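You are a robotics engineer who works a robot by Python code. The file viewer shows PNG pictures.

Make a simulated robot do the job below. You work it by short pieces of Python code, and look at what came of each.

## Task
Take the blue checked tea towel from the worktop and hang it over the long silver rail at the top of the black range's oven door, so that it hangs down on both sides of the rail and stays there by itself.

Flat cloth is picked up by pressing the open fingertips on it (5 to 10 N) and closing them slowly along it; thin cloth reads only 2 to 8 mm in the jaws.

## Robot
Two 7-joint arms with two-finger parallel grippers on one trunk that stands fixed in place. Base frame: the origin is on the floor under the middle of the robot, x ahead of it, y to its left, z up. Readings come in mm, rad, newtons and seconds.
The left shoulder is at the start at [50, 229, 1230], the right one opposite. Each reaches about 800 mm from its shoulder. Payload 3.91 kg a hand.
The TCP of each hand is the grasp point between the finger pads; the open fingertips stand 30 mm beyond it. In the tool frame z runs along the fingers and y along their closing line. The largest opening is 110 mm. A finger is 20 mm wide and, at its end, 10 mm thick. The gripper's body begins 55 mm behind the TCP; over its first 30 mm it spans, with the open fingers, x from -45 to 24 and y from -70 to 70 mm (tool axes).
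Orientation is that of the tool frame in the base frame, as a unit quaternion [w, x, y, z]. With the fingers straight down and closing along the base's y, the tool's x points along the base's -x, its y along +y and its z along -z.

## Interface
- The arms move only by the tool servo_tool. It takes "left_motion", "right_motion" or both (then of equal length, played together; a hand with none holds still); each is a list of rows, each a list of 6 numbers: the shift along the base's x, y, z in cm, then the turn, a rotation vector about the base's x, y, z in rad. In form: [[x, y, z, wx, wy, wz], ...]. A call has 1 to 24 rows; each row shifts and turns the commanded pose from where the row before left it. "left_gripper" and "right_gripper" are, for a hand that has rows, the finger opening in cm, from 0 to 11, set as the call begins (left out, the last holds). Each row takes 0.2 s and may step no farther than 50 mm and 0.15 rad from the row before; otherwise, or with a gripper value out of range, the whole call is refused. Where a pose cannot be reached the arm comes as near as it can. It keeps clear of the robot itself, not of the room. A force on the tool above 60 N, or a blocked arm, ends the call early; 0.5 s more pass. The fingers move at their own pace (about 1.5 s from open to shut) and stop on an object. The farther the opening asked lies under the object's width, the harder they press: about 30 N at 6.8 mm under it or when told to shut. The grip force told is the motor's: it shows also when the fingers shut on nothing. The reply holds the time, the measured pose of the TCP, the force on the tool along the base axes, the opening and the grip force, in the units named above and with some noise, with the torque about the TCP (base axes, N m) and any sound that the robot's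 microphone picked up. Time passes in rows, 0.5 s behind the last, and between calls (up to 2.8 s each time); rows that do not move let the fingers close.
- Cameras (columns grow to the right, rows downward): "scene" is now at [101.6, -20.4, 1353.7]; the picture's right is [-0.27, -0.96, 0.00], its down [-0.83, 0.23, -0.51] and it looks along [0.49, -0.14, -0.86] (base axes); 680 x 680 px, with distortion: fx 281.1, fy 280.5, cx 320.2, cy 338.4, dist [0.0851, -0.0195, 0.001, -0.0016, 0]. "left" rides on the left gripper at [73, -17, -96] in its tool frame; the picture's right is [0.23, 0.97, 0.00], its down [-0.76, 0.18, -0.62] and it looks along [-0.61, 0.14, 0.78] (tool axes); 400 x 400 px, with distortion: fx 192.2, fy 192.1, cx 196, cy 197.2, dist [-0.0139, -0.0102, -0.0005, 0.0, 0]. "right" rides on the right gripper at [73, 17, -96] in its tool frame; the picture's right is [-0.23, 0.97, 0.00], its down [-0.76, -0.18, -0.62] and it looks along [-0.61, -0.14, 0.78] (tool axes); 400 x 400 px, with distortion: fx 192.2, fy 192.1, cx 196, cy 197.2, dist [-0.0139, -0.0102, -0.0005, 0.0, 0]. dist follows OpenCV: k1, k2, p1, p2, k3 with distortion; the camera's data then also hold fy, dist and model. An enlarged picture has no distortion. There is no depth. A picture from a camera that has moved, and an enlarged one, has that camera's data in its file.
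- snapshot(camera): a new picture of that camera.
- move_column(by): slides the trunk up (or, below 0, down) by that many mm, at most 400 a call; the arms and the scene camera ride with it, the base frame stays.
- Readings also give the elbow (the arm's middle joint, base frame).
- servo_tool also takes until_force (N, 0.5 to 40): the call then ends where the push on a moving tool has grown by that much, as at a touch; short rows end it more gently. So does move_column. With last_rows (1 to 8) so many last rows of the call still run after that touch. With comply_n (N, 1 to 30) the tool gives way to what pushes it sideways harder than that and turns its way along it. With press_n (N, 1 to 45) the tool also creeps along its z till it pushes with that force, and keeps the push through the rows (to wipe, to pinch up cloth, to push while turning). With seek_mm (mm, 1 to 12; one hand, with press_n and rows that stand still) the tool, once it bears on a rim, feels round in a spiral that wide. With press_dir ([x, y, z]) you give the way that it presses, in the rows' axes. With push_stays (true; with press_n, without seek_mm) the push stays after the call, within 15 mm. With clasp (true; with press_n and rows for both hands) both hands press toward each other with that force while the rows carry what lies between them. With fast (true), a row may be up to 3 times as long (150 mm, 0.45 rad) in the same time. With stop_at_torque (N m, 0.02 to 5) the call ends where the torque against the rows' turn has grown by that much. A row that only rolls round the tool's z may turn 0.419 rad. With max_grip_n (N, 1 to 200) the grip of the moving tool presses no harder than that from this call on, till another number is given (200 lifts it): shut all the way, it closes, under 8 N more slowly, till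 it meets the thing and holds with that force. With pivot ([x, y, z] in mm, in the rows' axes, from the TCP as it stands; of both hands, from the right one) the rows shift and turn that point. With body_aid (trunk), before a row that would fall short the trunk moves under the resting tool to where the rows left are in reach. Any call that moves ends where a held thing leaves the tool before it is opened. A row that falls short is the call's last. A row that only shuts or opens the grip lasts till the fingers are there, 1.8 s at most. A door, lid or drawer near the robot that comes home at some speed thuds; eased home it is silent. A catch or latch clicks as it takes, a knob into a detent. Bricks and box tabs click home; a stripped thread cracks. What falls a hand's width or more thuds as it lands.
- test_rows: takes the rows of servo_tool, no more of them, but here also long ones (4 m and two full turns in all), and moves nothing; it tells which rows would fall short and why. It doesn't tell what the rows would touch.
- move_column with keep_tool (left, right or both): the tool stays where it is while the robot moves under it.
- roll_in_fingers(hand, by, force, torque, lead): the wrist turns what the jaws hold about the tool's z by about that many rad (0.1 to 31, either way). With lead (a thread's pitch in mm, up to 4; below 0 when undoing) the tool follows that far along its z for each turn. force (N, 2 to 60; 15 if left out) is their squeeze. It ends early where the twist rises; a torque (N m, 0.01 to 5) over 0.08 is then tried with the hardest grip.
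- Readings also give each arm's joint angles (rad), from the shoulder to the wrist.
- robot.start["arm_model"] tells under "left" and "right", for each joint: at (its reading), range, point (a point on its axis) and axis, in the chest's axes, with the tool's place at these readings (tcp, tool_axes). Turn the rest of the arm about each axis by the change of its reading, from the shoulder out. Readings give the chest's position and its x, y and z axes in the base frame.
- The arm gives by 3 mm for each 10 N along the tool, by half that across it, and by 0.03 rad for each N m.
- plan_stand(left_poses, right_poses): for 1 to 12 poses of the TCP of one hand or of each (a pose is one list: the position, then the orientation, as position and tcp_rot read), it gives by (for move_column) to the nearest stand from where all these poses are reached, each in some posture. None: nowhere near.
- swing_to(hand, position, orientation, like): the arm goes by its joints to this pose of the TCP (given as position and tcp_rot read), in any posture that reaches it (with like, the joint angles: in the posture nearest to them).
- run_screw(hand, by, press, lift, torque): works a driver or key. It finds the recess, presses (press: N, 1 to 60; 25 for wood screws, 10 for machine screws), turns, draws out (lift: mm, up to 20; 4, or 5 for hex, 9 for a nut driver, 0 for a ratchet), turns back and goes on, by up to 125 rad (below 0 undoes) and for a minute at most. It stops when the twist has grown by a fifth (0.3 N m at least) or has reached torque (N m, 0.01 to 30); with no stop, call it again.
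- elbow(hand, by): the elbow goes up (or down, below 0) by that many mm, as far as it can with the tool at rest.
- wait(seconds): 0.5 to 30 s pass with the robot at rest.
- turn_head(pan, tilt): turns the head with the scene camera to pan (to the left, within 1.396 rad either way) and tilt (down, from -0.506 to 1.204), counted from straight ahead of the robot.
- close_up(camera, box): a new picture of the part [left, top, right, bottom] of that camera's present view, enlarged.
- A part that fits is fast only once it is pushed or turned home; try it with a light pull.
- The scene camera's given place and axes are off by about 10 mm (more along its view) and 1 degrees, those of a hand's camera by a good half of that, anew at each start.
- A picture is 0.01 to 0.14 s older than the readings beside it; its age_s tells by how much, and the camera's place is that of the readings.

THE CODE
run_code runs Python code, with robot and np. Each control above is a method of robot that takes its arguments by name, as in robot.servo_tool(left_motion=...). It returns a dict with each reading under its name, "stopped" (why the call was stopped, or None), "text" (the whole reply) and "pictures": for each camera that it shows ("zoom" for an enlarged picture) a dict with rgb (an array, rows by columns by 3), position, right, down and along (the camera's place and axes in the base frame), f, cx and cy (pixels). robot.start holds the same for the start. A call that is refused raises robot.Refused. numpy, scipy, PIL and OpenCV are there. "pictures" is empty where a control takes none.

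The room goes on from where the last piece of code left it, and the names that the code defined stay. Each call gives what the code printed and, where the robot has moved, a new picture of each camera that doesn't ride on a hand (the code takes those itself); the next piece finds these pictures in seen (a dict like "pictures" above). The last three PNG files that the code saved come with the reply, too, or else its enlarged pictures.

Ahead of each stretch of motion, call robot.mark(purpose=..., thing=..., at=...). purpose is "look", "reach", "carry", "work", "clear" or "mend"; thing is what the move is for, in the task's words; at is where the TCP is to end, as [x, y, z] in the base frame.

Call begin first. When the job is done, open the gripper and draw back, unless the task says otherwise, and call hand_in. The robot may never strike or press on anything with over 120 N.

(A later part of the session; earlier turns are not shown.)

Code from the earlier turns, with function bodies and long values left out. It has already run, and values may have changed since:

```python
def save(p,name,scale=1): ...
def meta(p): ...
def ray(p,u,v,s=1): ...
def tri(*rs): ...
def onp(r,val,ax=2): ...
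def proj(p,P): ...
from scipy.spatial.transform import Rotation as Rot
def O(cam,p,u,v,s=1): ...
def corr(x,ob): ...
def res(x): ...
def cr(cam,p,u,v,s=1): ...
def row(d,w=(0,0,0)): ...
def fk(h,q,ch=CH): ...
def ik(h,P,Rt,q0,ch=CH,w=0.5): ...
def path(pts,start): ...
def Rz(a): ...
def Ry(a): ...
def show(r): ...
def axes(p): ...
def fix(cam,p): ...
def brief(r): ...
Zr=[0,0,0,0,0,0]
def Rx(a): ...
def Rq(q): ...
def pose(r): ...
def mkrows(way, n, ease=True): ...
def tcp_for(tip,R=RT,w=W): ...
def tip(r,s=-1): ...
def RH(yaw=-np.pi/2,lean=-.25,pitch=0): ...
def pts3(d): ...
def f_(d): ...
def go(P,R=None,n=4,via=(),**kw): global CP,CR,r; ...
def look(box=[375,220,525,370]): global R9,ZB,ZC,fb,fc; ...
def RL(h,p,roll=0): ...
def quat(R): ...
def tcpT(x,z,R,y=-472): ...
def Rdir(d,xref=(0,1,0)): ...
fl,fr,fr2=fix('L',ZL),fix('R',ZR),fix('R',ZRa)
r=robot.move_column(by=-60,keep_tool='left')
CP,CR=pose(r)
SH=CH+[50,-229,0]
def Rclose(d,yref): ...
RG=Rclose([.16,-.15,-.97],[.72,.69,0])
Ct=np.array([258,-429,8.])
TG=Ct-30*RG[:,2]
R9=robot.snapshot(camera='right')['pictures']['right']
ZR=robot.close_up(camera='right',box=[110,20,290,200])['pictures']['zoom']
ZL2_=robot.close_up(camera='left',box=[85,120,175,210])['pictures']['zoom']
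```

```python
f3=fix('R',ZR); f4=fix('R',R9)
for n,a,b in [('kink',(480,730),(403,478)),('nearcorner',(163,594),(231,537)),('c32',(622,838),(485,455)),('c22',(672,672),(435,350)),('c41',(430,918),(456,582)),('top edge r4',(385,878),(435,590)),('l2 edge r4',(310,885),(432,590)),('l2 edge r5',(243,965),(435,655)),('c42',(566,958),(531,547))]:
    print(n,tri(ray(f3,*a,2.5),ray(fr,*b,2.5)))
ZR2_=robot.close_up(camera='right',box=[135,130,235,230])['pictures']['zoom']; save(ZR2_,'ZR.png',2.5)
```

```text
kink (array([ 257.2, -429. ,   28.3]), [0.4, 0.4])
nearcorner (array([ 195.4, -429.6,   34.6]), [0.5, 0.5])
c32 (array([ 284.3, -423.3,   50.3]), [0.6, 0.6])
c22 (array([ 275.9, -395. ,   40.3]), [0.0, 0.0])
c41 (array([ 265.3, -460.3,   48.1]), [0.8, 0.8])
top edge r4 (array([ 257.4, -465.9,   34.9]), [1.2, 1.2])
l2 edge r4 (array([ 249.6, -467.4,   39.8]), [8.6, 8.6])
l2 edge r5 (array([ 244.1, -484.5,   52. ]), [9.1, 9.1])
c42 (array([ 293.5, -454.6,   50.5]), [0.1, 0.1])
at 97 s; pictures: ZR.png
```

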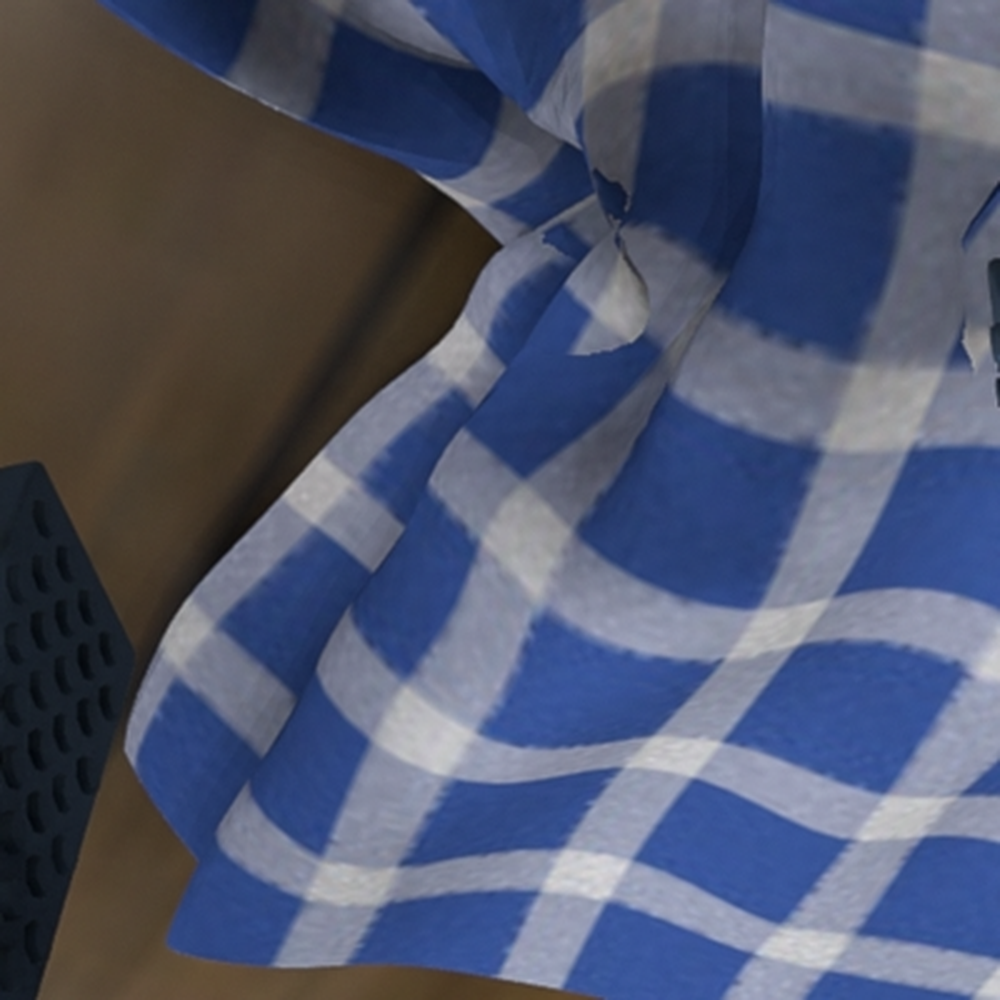

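```python
Ct=np.array([257,-435,6.]); TG=Ct-30*RG[:,2]
rows=mkrows([(CP,CR),(TG-40*RG[:,2],RG)],4); rows2=[row(RG[:,2]*8)]*5
print(robot.test_rows(right_motion=rows+rows2)['text'])
go(TG-40*RG[:,2],RG,n=4)
r=robot.servo_tool(right_motion=rows2,until_force=5); brief(r); print(tip(r),tip(r,1),r['right_joint angles'],[l for l in r['text'].splitlines() if 'reach' in l])
R9=robot.snapshot(camera='right')['pictures']['right']; save(R9,'R9.png',2.5)
ZL2_=robot.close_up(camera='left',box=[85,120,175,210])['pictures']['zoom']; save(ZL2_,'ZL.png',2.5)
```

```text
every row is in reach
98.8 None pos [244.0, -424.1, 75.4] rot [0.102, 0.389, 0.915, -0.039] F [0.0, 0.3, 0.1] T [0.0, 0.01, 0.01] w 69.6 g 0.0
102.6 stopped in row 5 (right hand): the force on the tool changed by as much as was asked; the commanded pose now lies on the row's line, as far along as the tool got pos [249.5, -429.0, 42.1] rot [0.105, 0.391, 0.914, -0.036] F [0.0, -0.3, 0.1] T [0.01, 0.0, -0.03] w 69.6 g 0.0
[ 229.3 -457.5   12.3] [ 279.5 -409.4   13.4] [0.154, 0.463, -0.888, 0.442, -2.356, 0.265, -2.197] []
at 103 s; pictures: scene, R9.png, ZL.png
```

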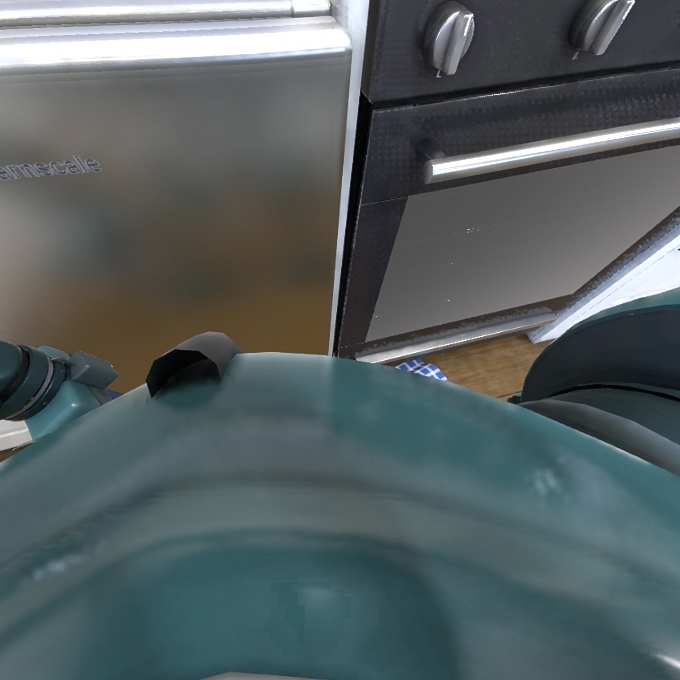

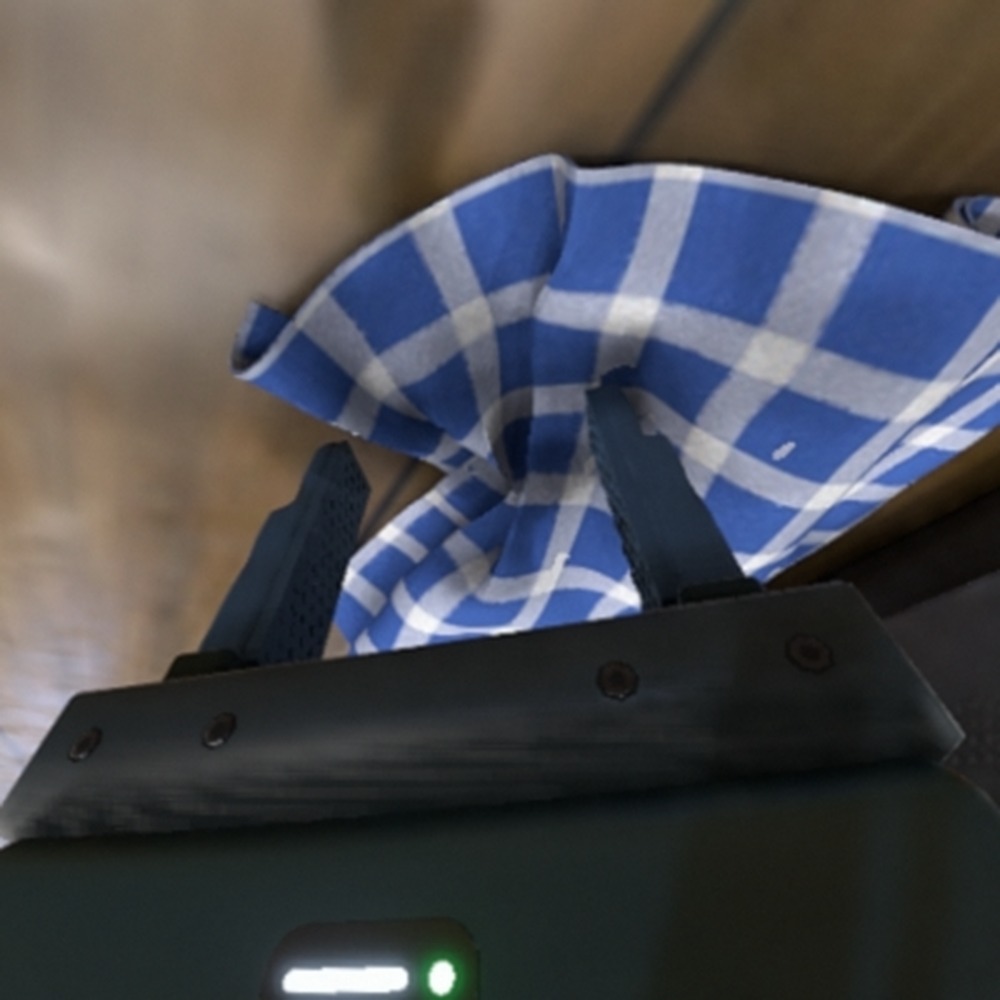

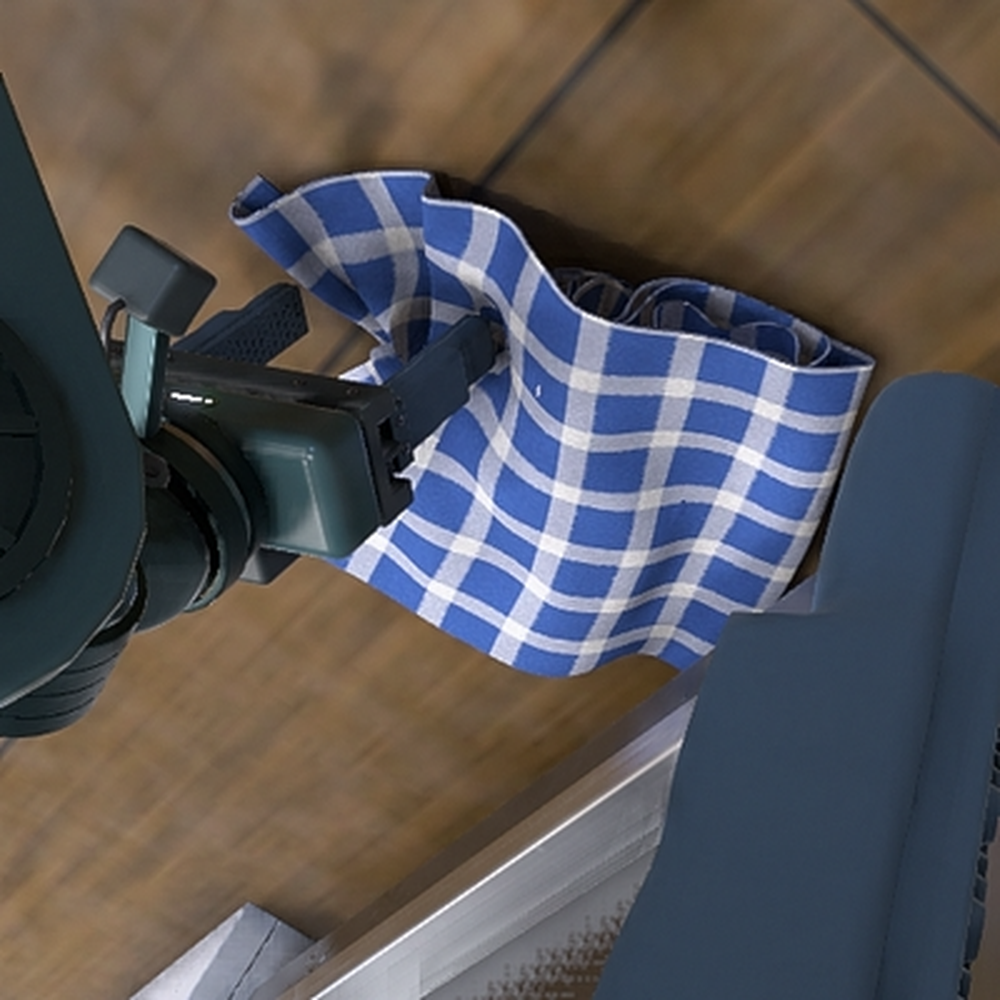

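```python
CP,CR=pose(r); piv=CP+CR@np.array([0,35,30.]); Rt_=CR@Rx(-.12); Pt=piv-Rt_@np.array([0,35,30.])
print(np.round(Rt_[:,2],2),np.round(Pt+Rt_@np.array([0,-35,30.]),1))
rows=mkrows([(CP,CR),(Pt,Rt_)],3); t=robot.test_rows(right_motion=rows+[row([0,0,-3])])['text']; print(t)
if t.startswith('every'):
    robot.mark(purpose='work',thing='pinch the tea towel on the floor',at=np.round(Pt).tolist())
    go(Pt,Rt_,n=3); print(tip(r),tip(r,1))
    r=robot.servo_tool(right_motion=[Zr]*5,right_gripper=0,press_n=3); brief(r); print(tip(r),tip(r,1))
    R9=robot.snapshot(camera='right')['pictures']['right']; save(R9,'R9.png',2.5)
    ZL2_=robot.close_up(camera='left',box=[85,120,175,210])['pictures']['zoom']; save(ZL2_,'ZL.png',2.5)
```

```text
[ 0.25 -0.06 -0.97] [ 230.9 -458.5    4.1]
every row is in reach
105.7 None pos [248.5, -433.8, 39.1] rot [0.126, 0.383, 0.915, 0.017] F [-0.3, 0.1, -0.1] T [0.01, 0.0, -0.01] w 69.6 g 0.0
[ 231.6 -460.3    5.6] [ 280.  -411.2   14.5]
108.8 None pos [248.8, -432.1, 39.1] rot [0.128, 0.383, 0.915, 0.021] F [1.5, 1.2, 2.8] T [0.0, -0.04, 0.0] w 4.3 g 30.0
[ 254.8 -435.4    9.8] [ 257.8 -432.4   10.4]
at 109 s; pictures: scene, R9.png, ZL.png
```

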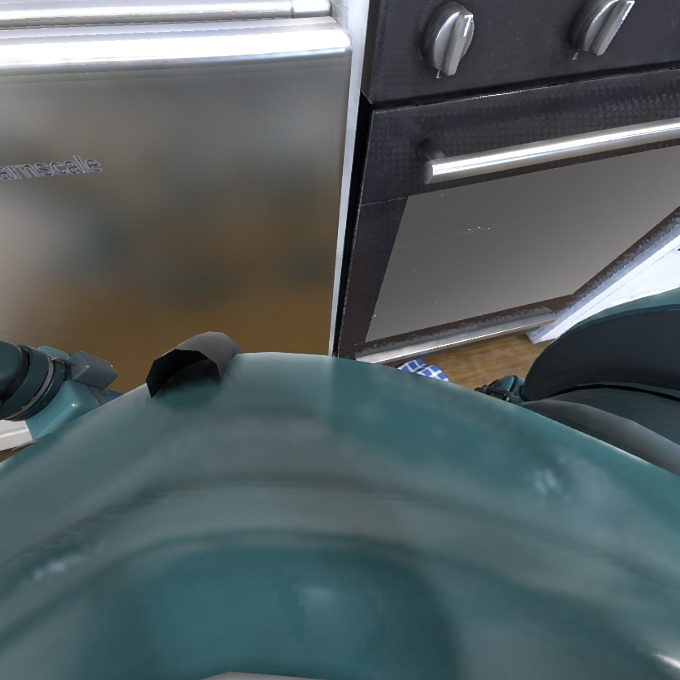

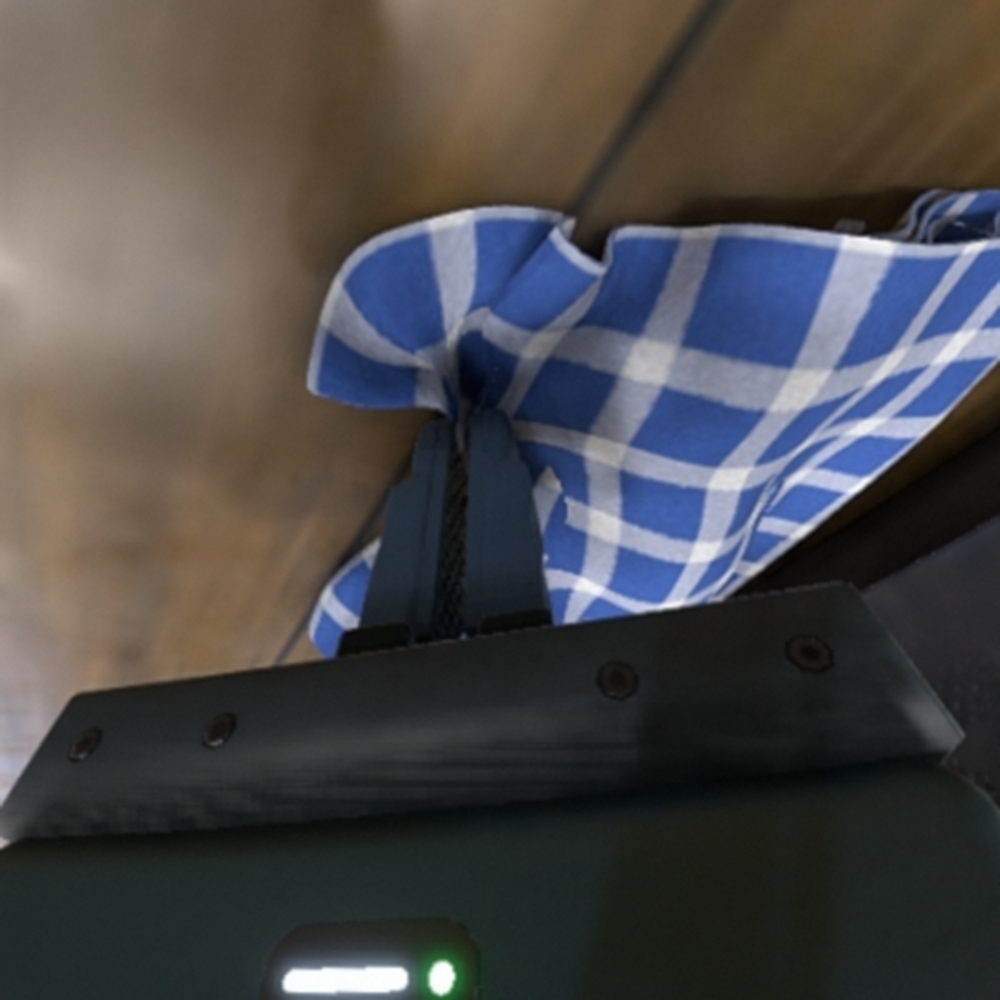

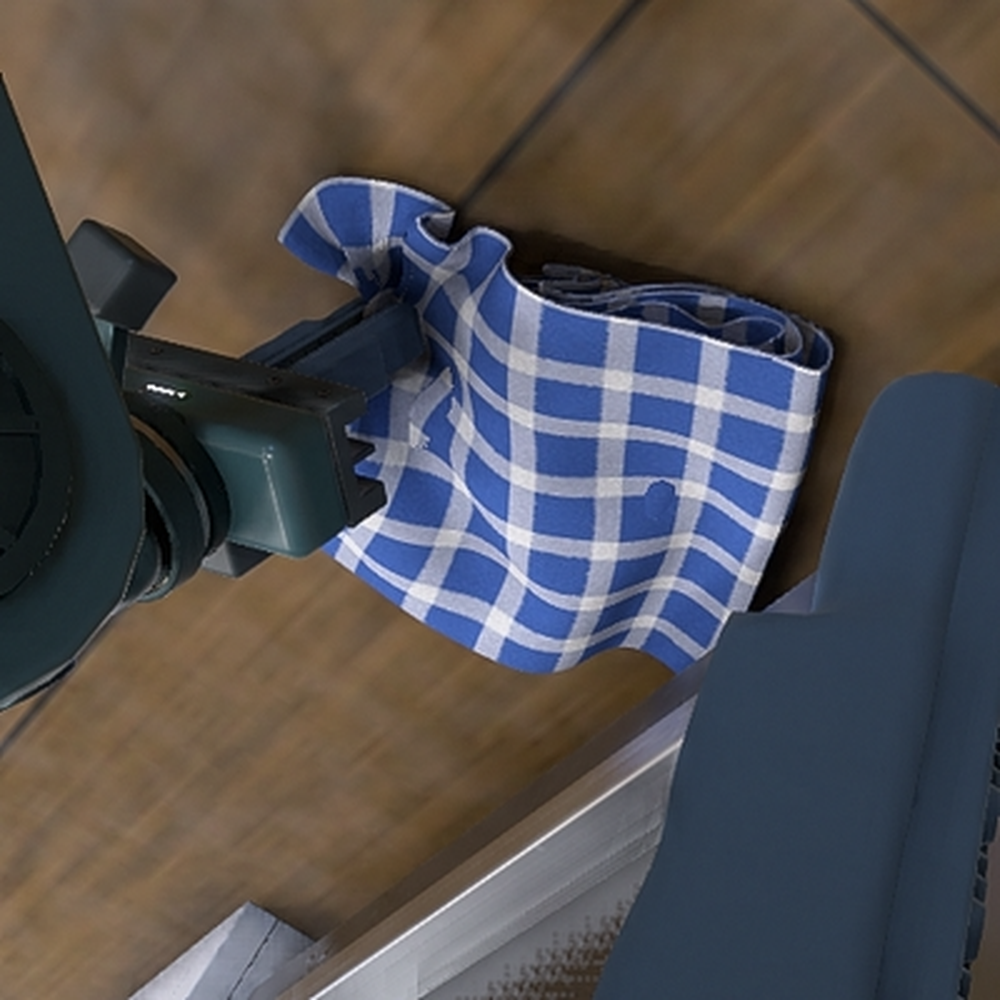

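```python
import inspect
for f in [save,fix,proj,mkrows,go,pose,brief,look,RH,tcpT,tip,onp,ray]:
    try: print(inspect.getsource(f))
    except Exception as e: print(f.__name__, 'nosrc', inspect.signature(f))
pl=robot.snapshot(camera='left'); ps=robot.snapshot(camera='scene'); pr=robot.snapshot(camera='right')
print(pl.keys())
save(pl['pictures']['left'],'A',2); save(ps['pictures']['scene'],'B',1.5); save(pr['pictures']['right'],'C',2)
print(r['text'])
```

```text
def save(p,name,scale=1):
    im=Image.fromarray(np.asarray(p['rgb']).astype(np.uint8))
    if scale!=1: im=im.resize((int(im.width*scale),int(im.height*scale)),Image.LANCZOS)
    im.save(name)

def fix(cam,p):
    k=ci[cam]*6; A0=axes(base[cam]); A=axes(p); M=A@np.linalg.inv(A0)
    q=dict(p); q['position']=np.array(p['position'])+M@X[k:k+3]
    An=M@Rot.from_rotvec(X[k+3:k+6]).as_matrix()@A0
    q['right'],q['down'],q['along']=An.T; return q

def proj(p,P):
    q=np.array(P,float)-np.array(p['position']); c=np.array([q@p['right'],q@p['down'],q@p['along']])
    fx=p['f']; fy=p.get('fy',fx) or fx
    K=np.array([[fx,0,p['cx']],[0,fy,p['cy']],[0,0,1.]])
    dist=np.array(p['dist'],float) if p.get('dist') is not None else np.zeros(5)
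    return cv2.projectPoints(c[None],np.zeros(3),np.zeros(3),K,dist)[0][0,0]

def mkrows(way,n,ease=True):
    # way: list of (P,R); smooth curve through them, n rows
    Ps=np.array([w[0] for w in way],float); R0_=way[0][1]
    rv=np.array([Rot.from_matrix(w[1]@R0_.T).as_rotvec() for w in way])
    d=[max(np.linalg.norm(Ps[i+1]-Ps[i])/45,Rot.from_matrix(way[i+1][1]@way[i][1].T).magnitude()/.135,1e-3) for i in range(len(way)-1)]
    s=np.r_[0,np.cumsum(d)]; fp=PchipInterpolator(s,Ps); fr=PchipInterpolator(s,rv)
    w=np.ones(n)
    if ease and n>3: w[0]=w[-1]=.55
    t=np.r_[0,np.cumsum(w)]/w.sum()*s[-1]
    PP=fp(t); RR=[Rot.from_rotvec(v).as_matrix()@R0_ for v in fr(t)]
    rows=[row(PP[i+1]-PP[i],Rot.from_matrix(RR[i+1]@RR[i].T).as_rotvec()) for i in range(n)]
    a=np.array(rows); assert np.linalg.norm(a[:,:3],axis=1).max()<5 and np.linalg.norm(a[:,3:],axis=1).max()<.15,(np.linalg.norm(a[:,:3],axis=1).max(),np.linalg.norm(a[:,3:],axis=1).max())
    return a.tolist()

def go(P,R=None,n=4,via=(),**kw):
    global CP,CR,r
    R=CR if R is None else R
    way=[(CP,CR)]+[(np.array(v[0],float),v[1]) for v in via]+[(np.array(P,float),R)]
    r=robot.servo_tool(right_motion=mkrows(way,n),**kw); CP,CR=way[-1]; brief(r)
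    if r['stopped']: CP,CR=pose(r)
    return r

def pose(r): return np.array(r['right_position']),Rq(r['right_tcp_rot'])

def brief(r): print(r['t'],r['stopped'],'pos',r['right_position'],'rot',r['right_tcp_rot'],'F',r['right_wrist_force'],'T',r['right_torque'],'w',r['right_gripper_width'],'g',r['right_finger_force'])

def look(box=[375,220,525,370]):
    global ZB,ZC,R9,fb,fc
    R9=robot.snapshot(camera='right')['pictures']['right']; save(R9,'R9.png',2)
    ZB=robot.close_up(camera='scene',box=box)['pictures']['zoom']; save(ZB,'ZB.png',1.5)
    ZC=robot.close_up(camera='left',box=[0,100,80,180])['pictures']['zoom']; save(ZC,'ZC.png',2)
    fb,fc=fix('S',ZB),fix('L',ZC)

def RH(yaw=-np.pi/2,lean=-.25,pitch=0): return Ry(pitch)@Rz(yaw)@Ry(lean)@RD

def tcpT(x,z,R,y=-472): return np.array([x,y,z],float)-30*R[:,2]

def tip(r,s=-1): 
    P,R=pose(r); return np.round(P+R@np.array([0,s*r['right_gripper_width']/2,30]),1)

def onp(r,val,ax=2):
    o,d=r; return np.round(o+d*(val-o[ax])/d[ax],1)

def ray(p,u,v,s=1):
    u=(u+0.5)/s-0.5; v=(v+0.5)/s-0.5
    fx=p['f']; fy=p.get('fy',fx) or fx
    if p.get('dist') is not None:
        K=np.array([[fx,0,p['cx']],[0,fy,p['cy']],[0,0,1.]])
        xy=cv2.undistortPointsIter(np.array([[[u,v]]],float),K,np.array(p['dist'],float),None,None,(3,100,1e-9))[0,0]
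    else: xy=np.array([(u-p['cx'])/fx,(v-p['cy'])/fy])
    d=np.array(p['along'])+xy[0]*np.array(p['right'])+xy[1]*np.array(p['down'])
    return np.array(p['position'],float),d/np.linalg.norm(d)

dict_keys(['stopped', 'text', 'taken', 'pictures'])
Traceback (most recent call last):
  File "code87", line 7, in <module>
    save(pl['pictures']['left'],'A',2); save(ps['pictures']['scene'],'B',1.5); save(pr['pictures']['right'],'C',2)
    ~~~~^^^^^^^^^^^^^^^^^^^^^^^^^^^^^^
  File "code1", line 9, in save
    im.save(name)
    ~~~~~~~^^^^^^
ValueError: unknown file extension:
at 109 s; pictures: none, as the robot has not moved
```

```python
save(pl['pictures']['left'],'A.png',2); save(ps['pictures']['scene'],'B.png',1.5); save(pr['pictures']['right'],'C.png',2)
print(r['text'])
```

```text
t: 108.8
left_position: [271.0, 185.7, 537.7]
left_tcp_rot: [0.072, 0.476, 0.867, -0.131]
left_wrist_force: [0.4, 0.7, 0.9]
left_mean force: [0.04, 0.02, -0.27]
left_torque: [0.01, 0.0, -0.01]
left_gripper_width: 9.8
left_finger_force: 0.0
left_joint angles: [1.443, 1.26, -1.728, 2.501, -1.721, 1.154, -2.911]
left_elbow: [159.7, 518.1, 765.0]
right_position: [248.8, -432.1, 39.1]
right_tcp_rot: [0.128, 0.383, 0.915, 0.021]
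right_wrist_force: [1.5, 1.2, 2.8]
right_mean force: [2.07, 1.02, 4.65]
right_torque: [0.0, -0.04, 0.0]
right_gripper_width: 4.3
right_finger_force: 30.0
right_joint angles: [0.342, 0.417, -2.211, 0.246, -2.183, -0.164, -1.141]
right_elbow: [138.5, -337.6, 502.9]
right joints allow a turn about the tool's z of: [4.363, -2.269]
trunk travel left (down, up): [-2.0, 501.0]
chest position: [0.1, 0.4, 782.1]
chest axes: [[1.0, 0.0, 0.0002], [0.0, 1.0, -0.0002], [-0.0002, 0.0002, 1.0]]
head pan, tilt: [-0.276, 1.035]
at 109 s; pictures: A.png, B.png, C.png
```

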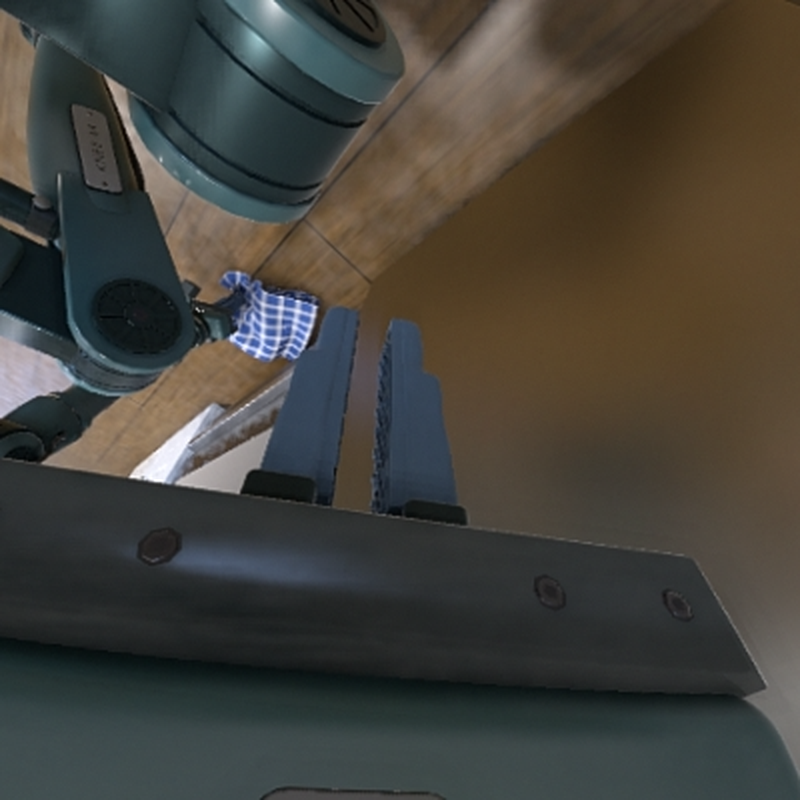

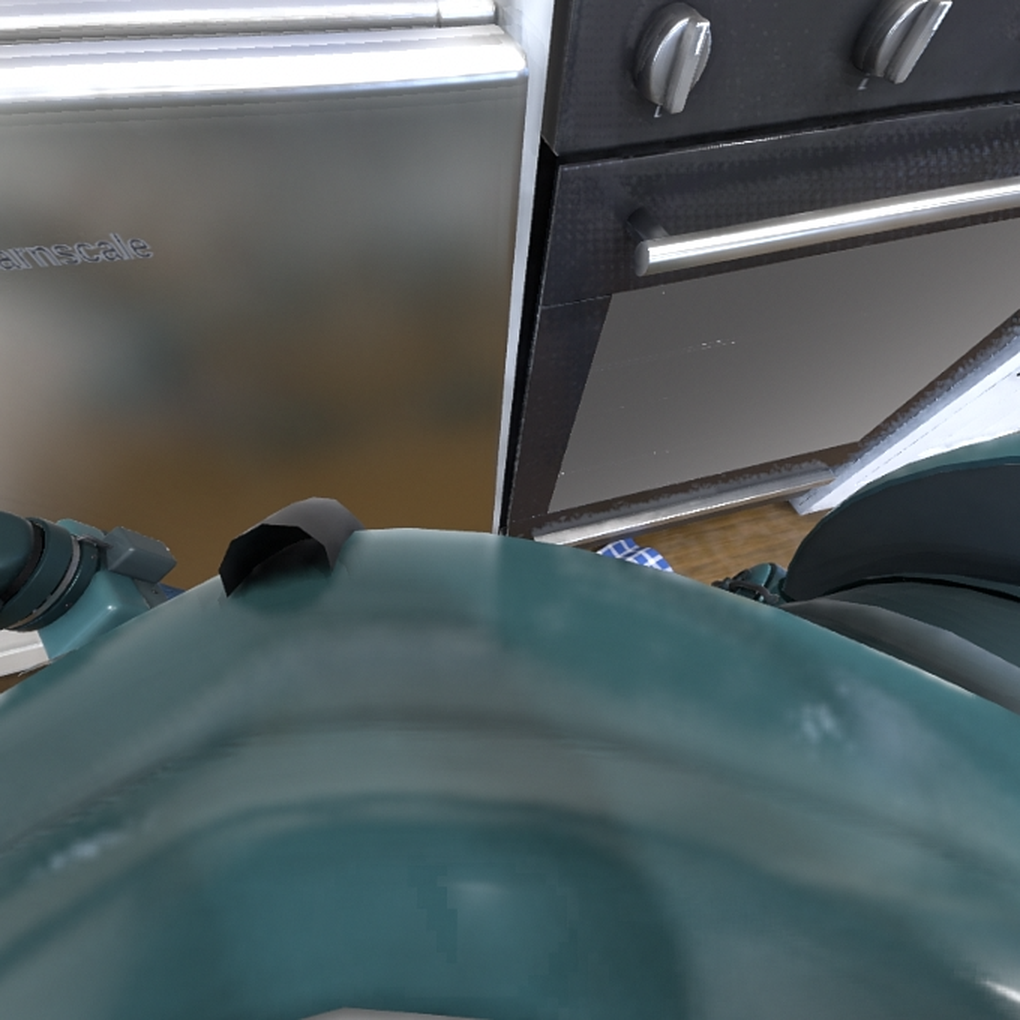

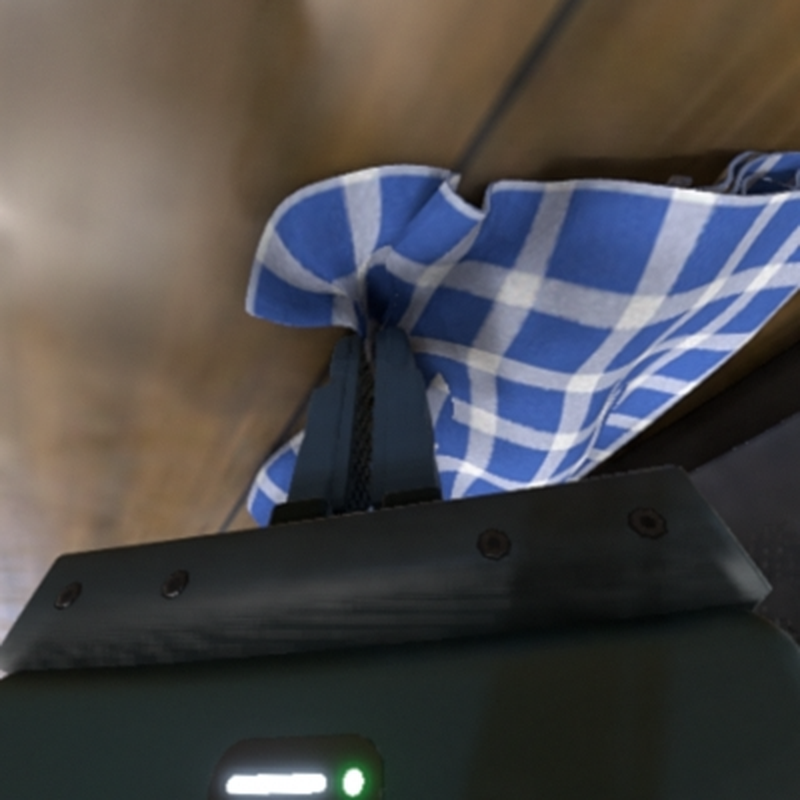

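```python
CP,CR=pose(r)
print(np.round(CR,2)); print(np.round(RH(),2))
print(Rot.from_matrix(RH()@CR.T).as_rotvec())
for P in [(255,-440,200),(250,-450,430)]:
    rows=mkrows([(CP,CR),(np.array(P,float),CR)],12)
    print(robot.test_rows(right_motion=rows)['text'])
for P in [(250,-450,430)]:
    rows=mkrows([(CP,CR),(np.array(P,float),RH())],12)
    print(robot.test_rows(right_motion=rows)['text'])
```

```text
[[-0.67  0.7   0.25]
 [ 0.71  0.71 -0.06]
 [-0.22  0.14 -0.97]]
[[-0.    1.    0.  ]
 [ 0.97  0.   -0.25]
 [-0.25  0.   -0.97]]
[-0.08086456  0.1184153  -0.79382617]
every row is in reach
every row is in reach
every row is in reach
at 109 s; pictures: scene
```

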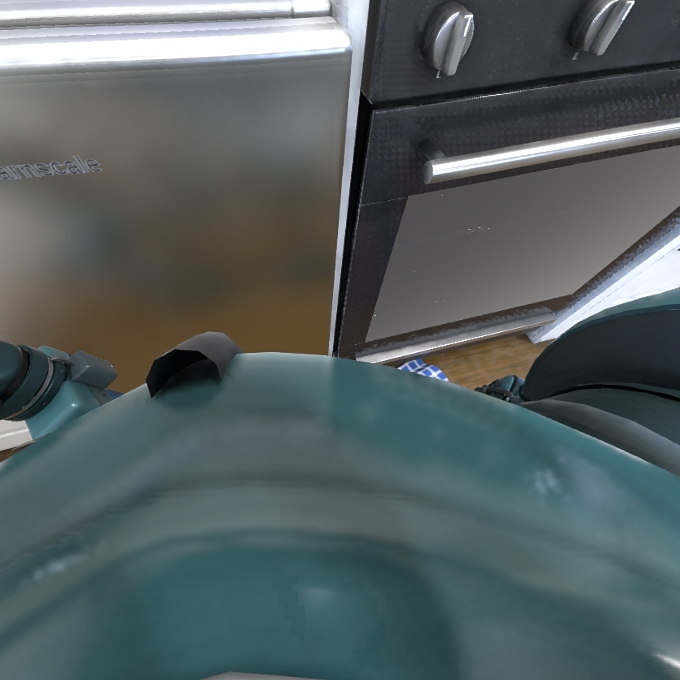

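```python
robot.mark(purpose='mend',thing='blue checked tea towel',at=[255,-440,210])
go((255,-440,210),n=8)
print(r['right_elbow'],r['right_joint angles'])
R9=robot.snapshot(camera='right')['pictures']['right']; save(R9,'R9.png',2)
L9=robot.snapshot(camera='left')['pictures']['left']; save(L9,'L9.png',2)
ZC=robot.close_up(camera='left',box=[65,110,185,230])['pictures']['zoom']; save(ZC,'ZC.png',2)
```

```text
111.2 None pos [255.6, -441.1, 209.4] rot [0.126, 0.382, 0.915, 0.016] F [0.3, -0.3, 0.4] T [-0.03, 0.04, 0.04] w 4.6 g 29.6
[40.0, -499.0, 632.2] [-0.159, 1.107, -0.813, 1.541, -2.615, 0.541, -1.593]
at 112 s; pictures: scene, R9.png, L9.png, ZC.png
```

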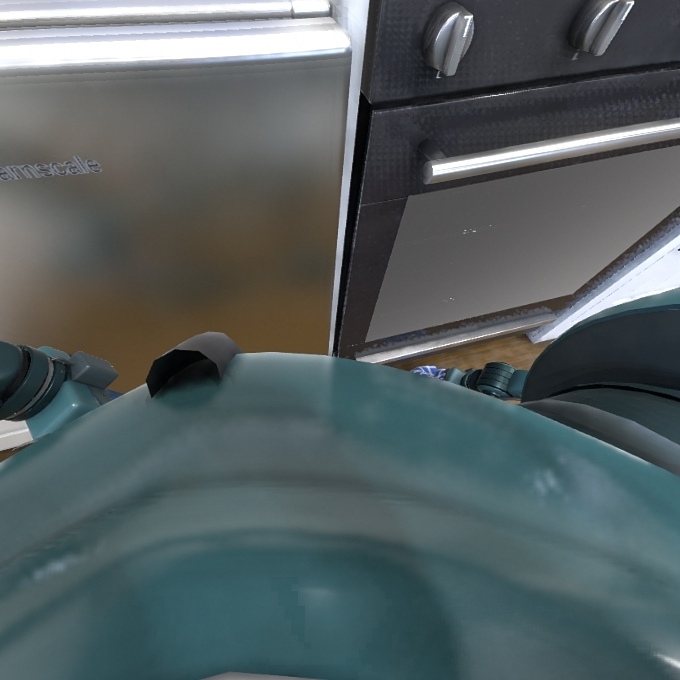

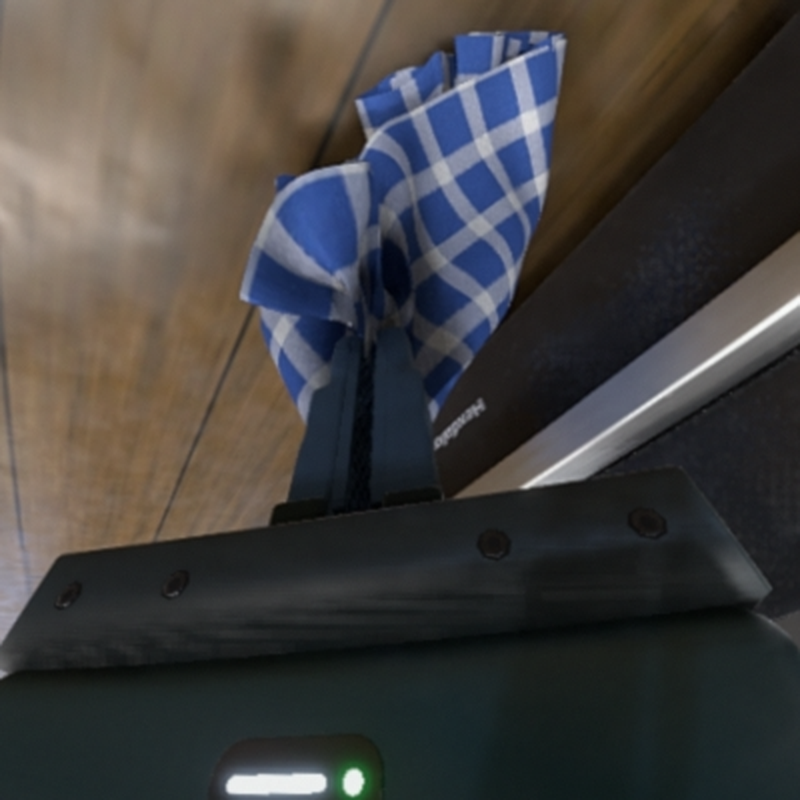

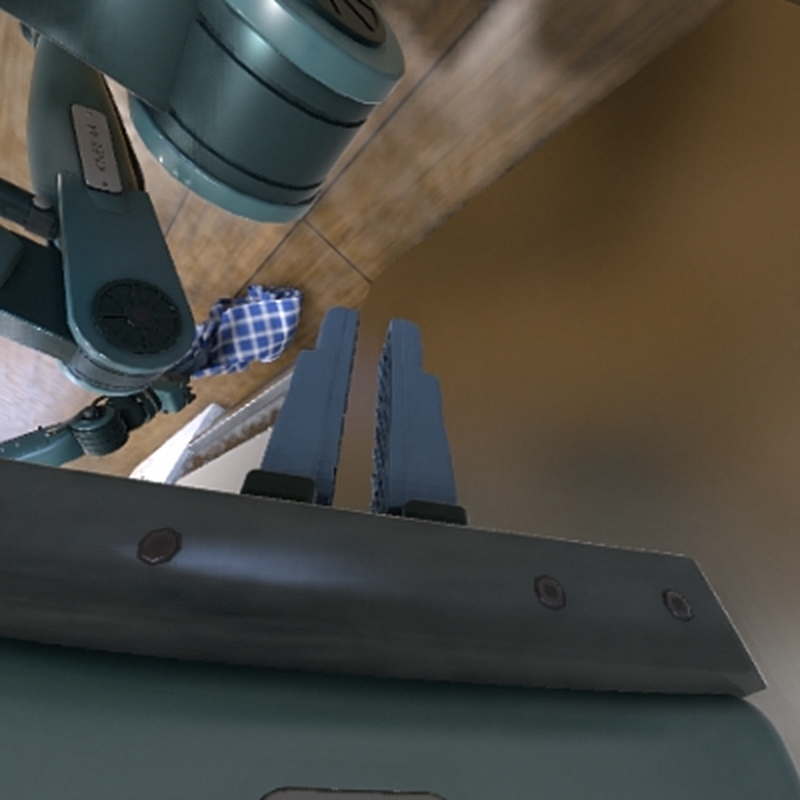

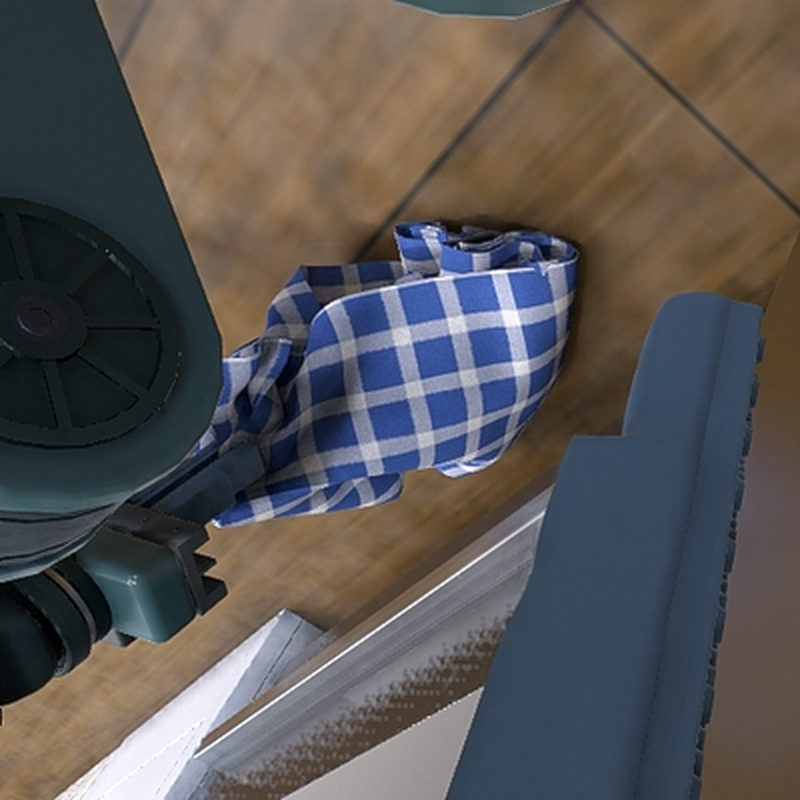

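```python
robot.mark(purpose='mend',thing='blue checked tea towel',at=[250,-450,440])
rows=mkrows([(CP,CR),(np.array((250,-450,440.)),RH())],12)
print(robot.test_rows(right_motion=rows)['text'])
go((250,-450,440),RH(),n=12)
print(r['right_elbow'],r['right_joint angles'],r['chest position'])
R9=robot.snapshot(camera='right')['pictures']['right']; save(R9,'R9.png',2)
L9=robot.snapshot(camera='left')['pictures']['left']; save(L9,'L9.png',2)
ZC=robot.close_up(camera='left',box=[45,110,175,240])['pictures']['zoom']; save(ZC,'ZC.png',2)
```

```text
every row is in reach
114.8 None pos [248.8, -448.2, 441.0] rot [0.084, 0.7, 0.703, -0.091] F [0.8, -0.7, -0.7] T [0.03, -0.01, 0.03] w 4.6 g 29.8
[78.1, -533.0, 829.6] [-0.201, 1.778, -0.572, 2.217, -2.126, 1.021, -0.709] [-1.0, -0.8, 782.5]
at 116 s; pictures: scene, R9.png, L9.png, ZC.png
```

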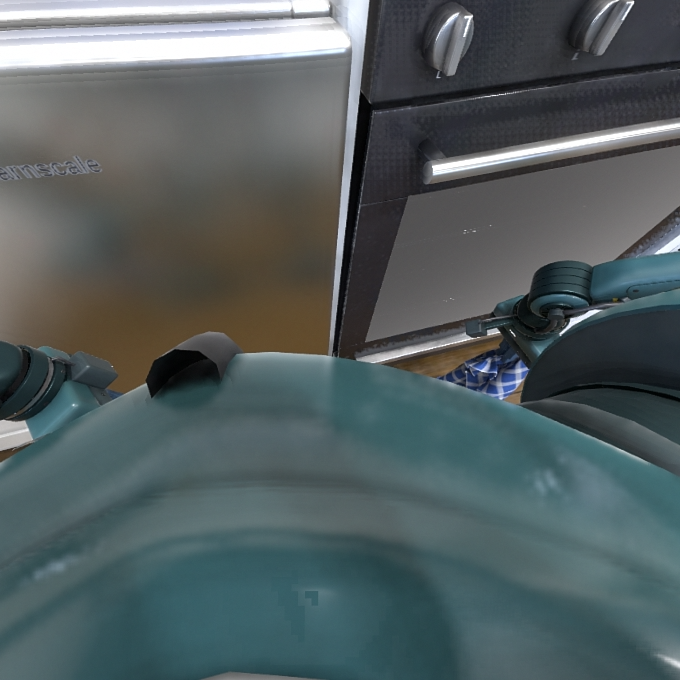

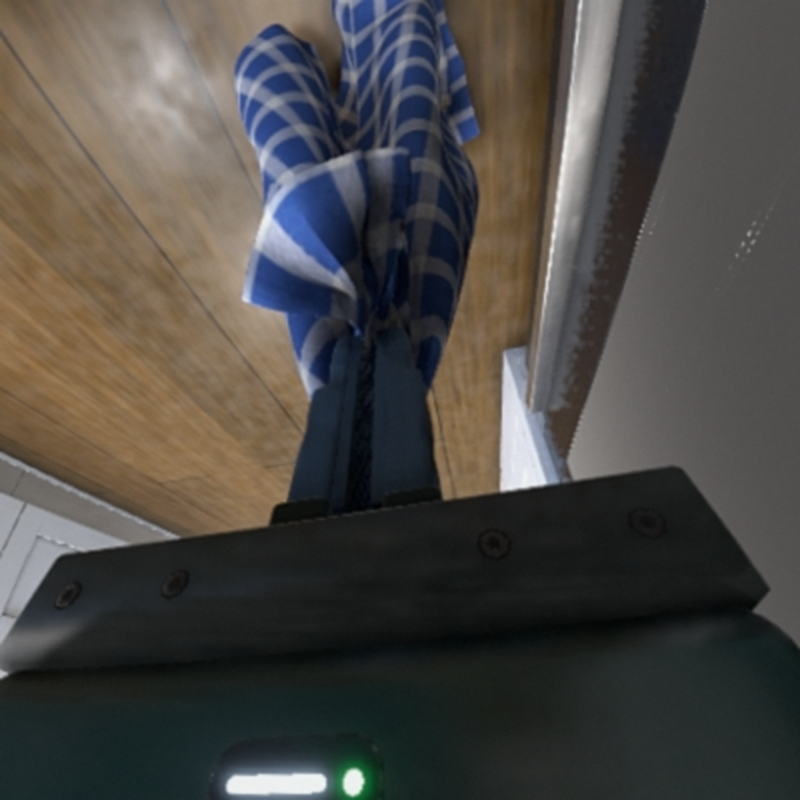

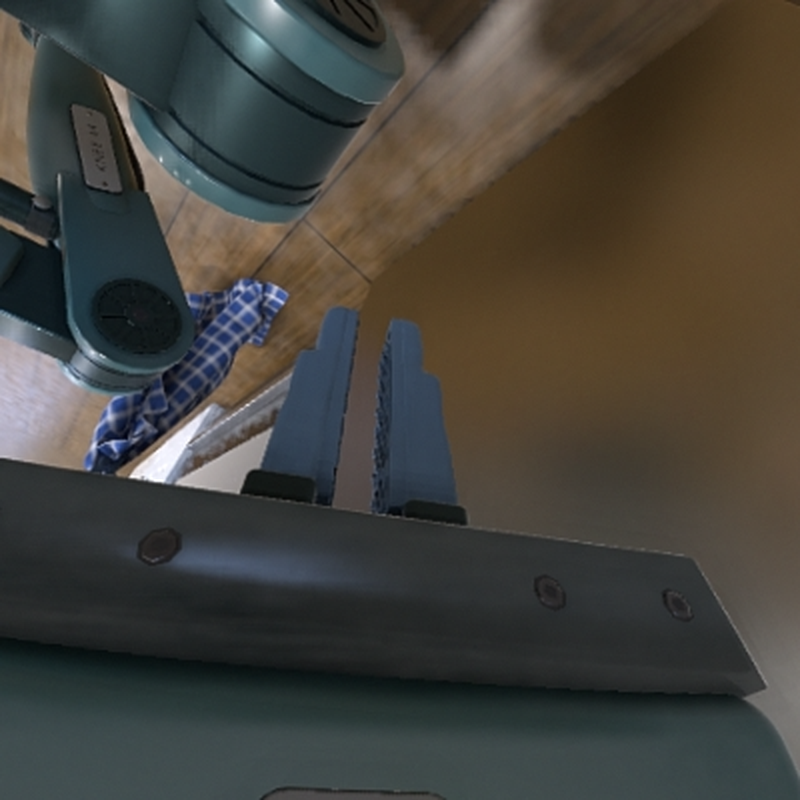

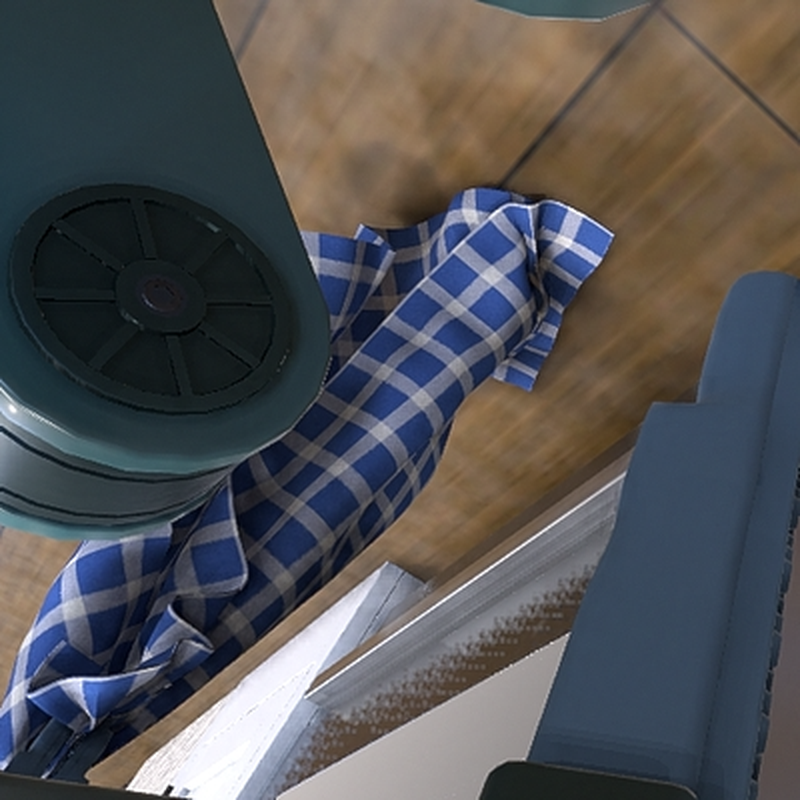

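```python
robot.mark(purpose='mend',thing='blue checked tea towel',at=[250,-450,840])
r=robot.move_column(by=400); brief(r); CP,CR=pose(r)
print(r['text'])
R9=robot.snapshot(camera='right')['pictures']['right']; save(R9,'R9.png',2)
L9=robot.snapshot(camera='left')['pictures']['left']; save(L9,'L9.png',2)
ZC=robot.close_up(camera='left',box=[25,100,175,250])['pictures']['zoom']; save(ZC,'ZC.png',2.5)
```

```text
120.9 None pos [248.6, -448.0, 841.1] rot [0.085, 0.7, 0.703, -0.09] F [0.0, -0.5, -1.1] T [0.05, -0.05, 0.07] w 4.6 g 29.8
t: 120.9
left_position: [271.5, 185.6, 937.7]
left_tcp_rot: [0.071, 0.476, 0.867, -0.131]
left_wrist_force: [-0.3, 0.2, -0.2]
left_torque: [-0.02, -0.02, 0.01]
left_gripper_width: 9.8
left_finger_force: 0.1
left_joint angles: [1.426, 1.258, -1.721, 2.498, -1.731, 1.152, -2.911]
left_elbow: [161.2, 518.3, 1164.1]
right_position: [248.6, -448.0, 841.1]
right_tcp_rot: [0.085, 0.7, 0.703, -0.09]
right_wrist_force: [0.0, -0.5, -1.1]
right_torque: [0.05, -0.05, 0.07]
right_gripper_width: 4.6
right_finger_force: 29.8
right_joint angles: [-0.225, 1.775, -0.559, 2.215, -2.136, 1.018, -0.703]
right_elbow: [76.2, -534.5, 1231.0]
trunk travel left (down, up): [-402.0, 101.0]
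chest position: [-0.8, 0.1, 1185.3]
chest axes: [[1.0, 0.0, 0.0], [0.0, 1.0, 0.0001], [0.0, -0.0001, 1.0]]
head pan, tilt: [-0.276, 1.035]
at 122 s; pictures: scene, R9.png, L9.png, ZC.png
```

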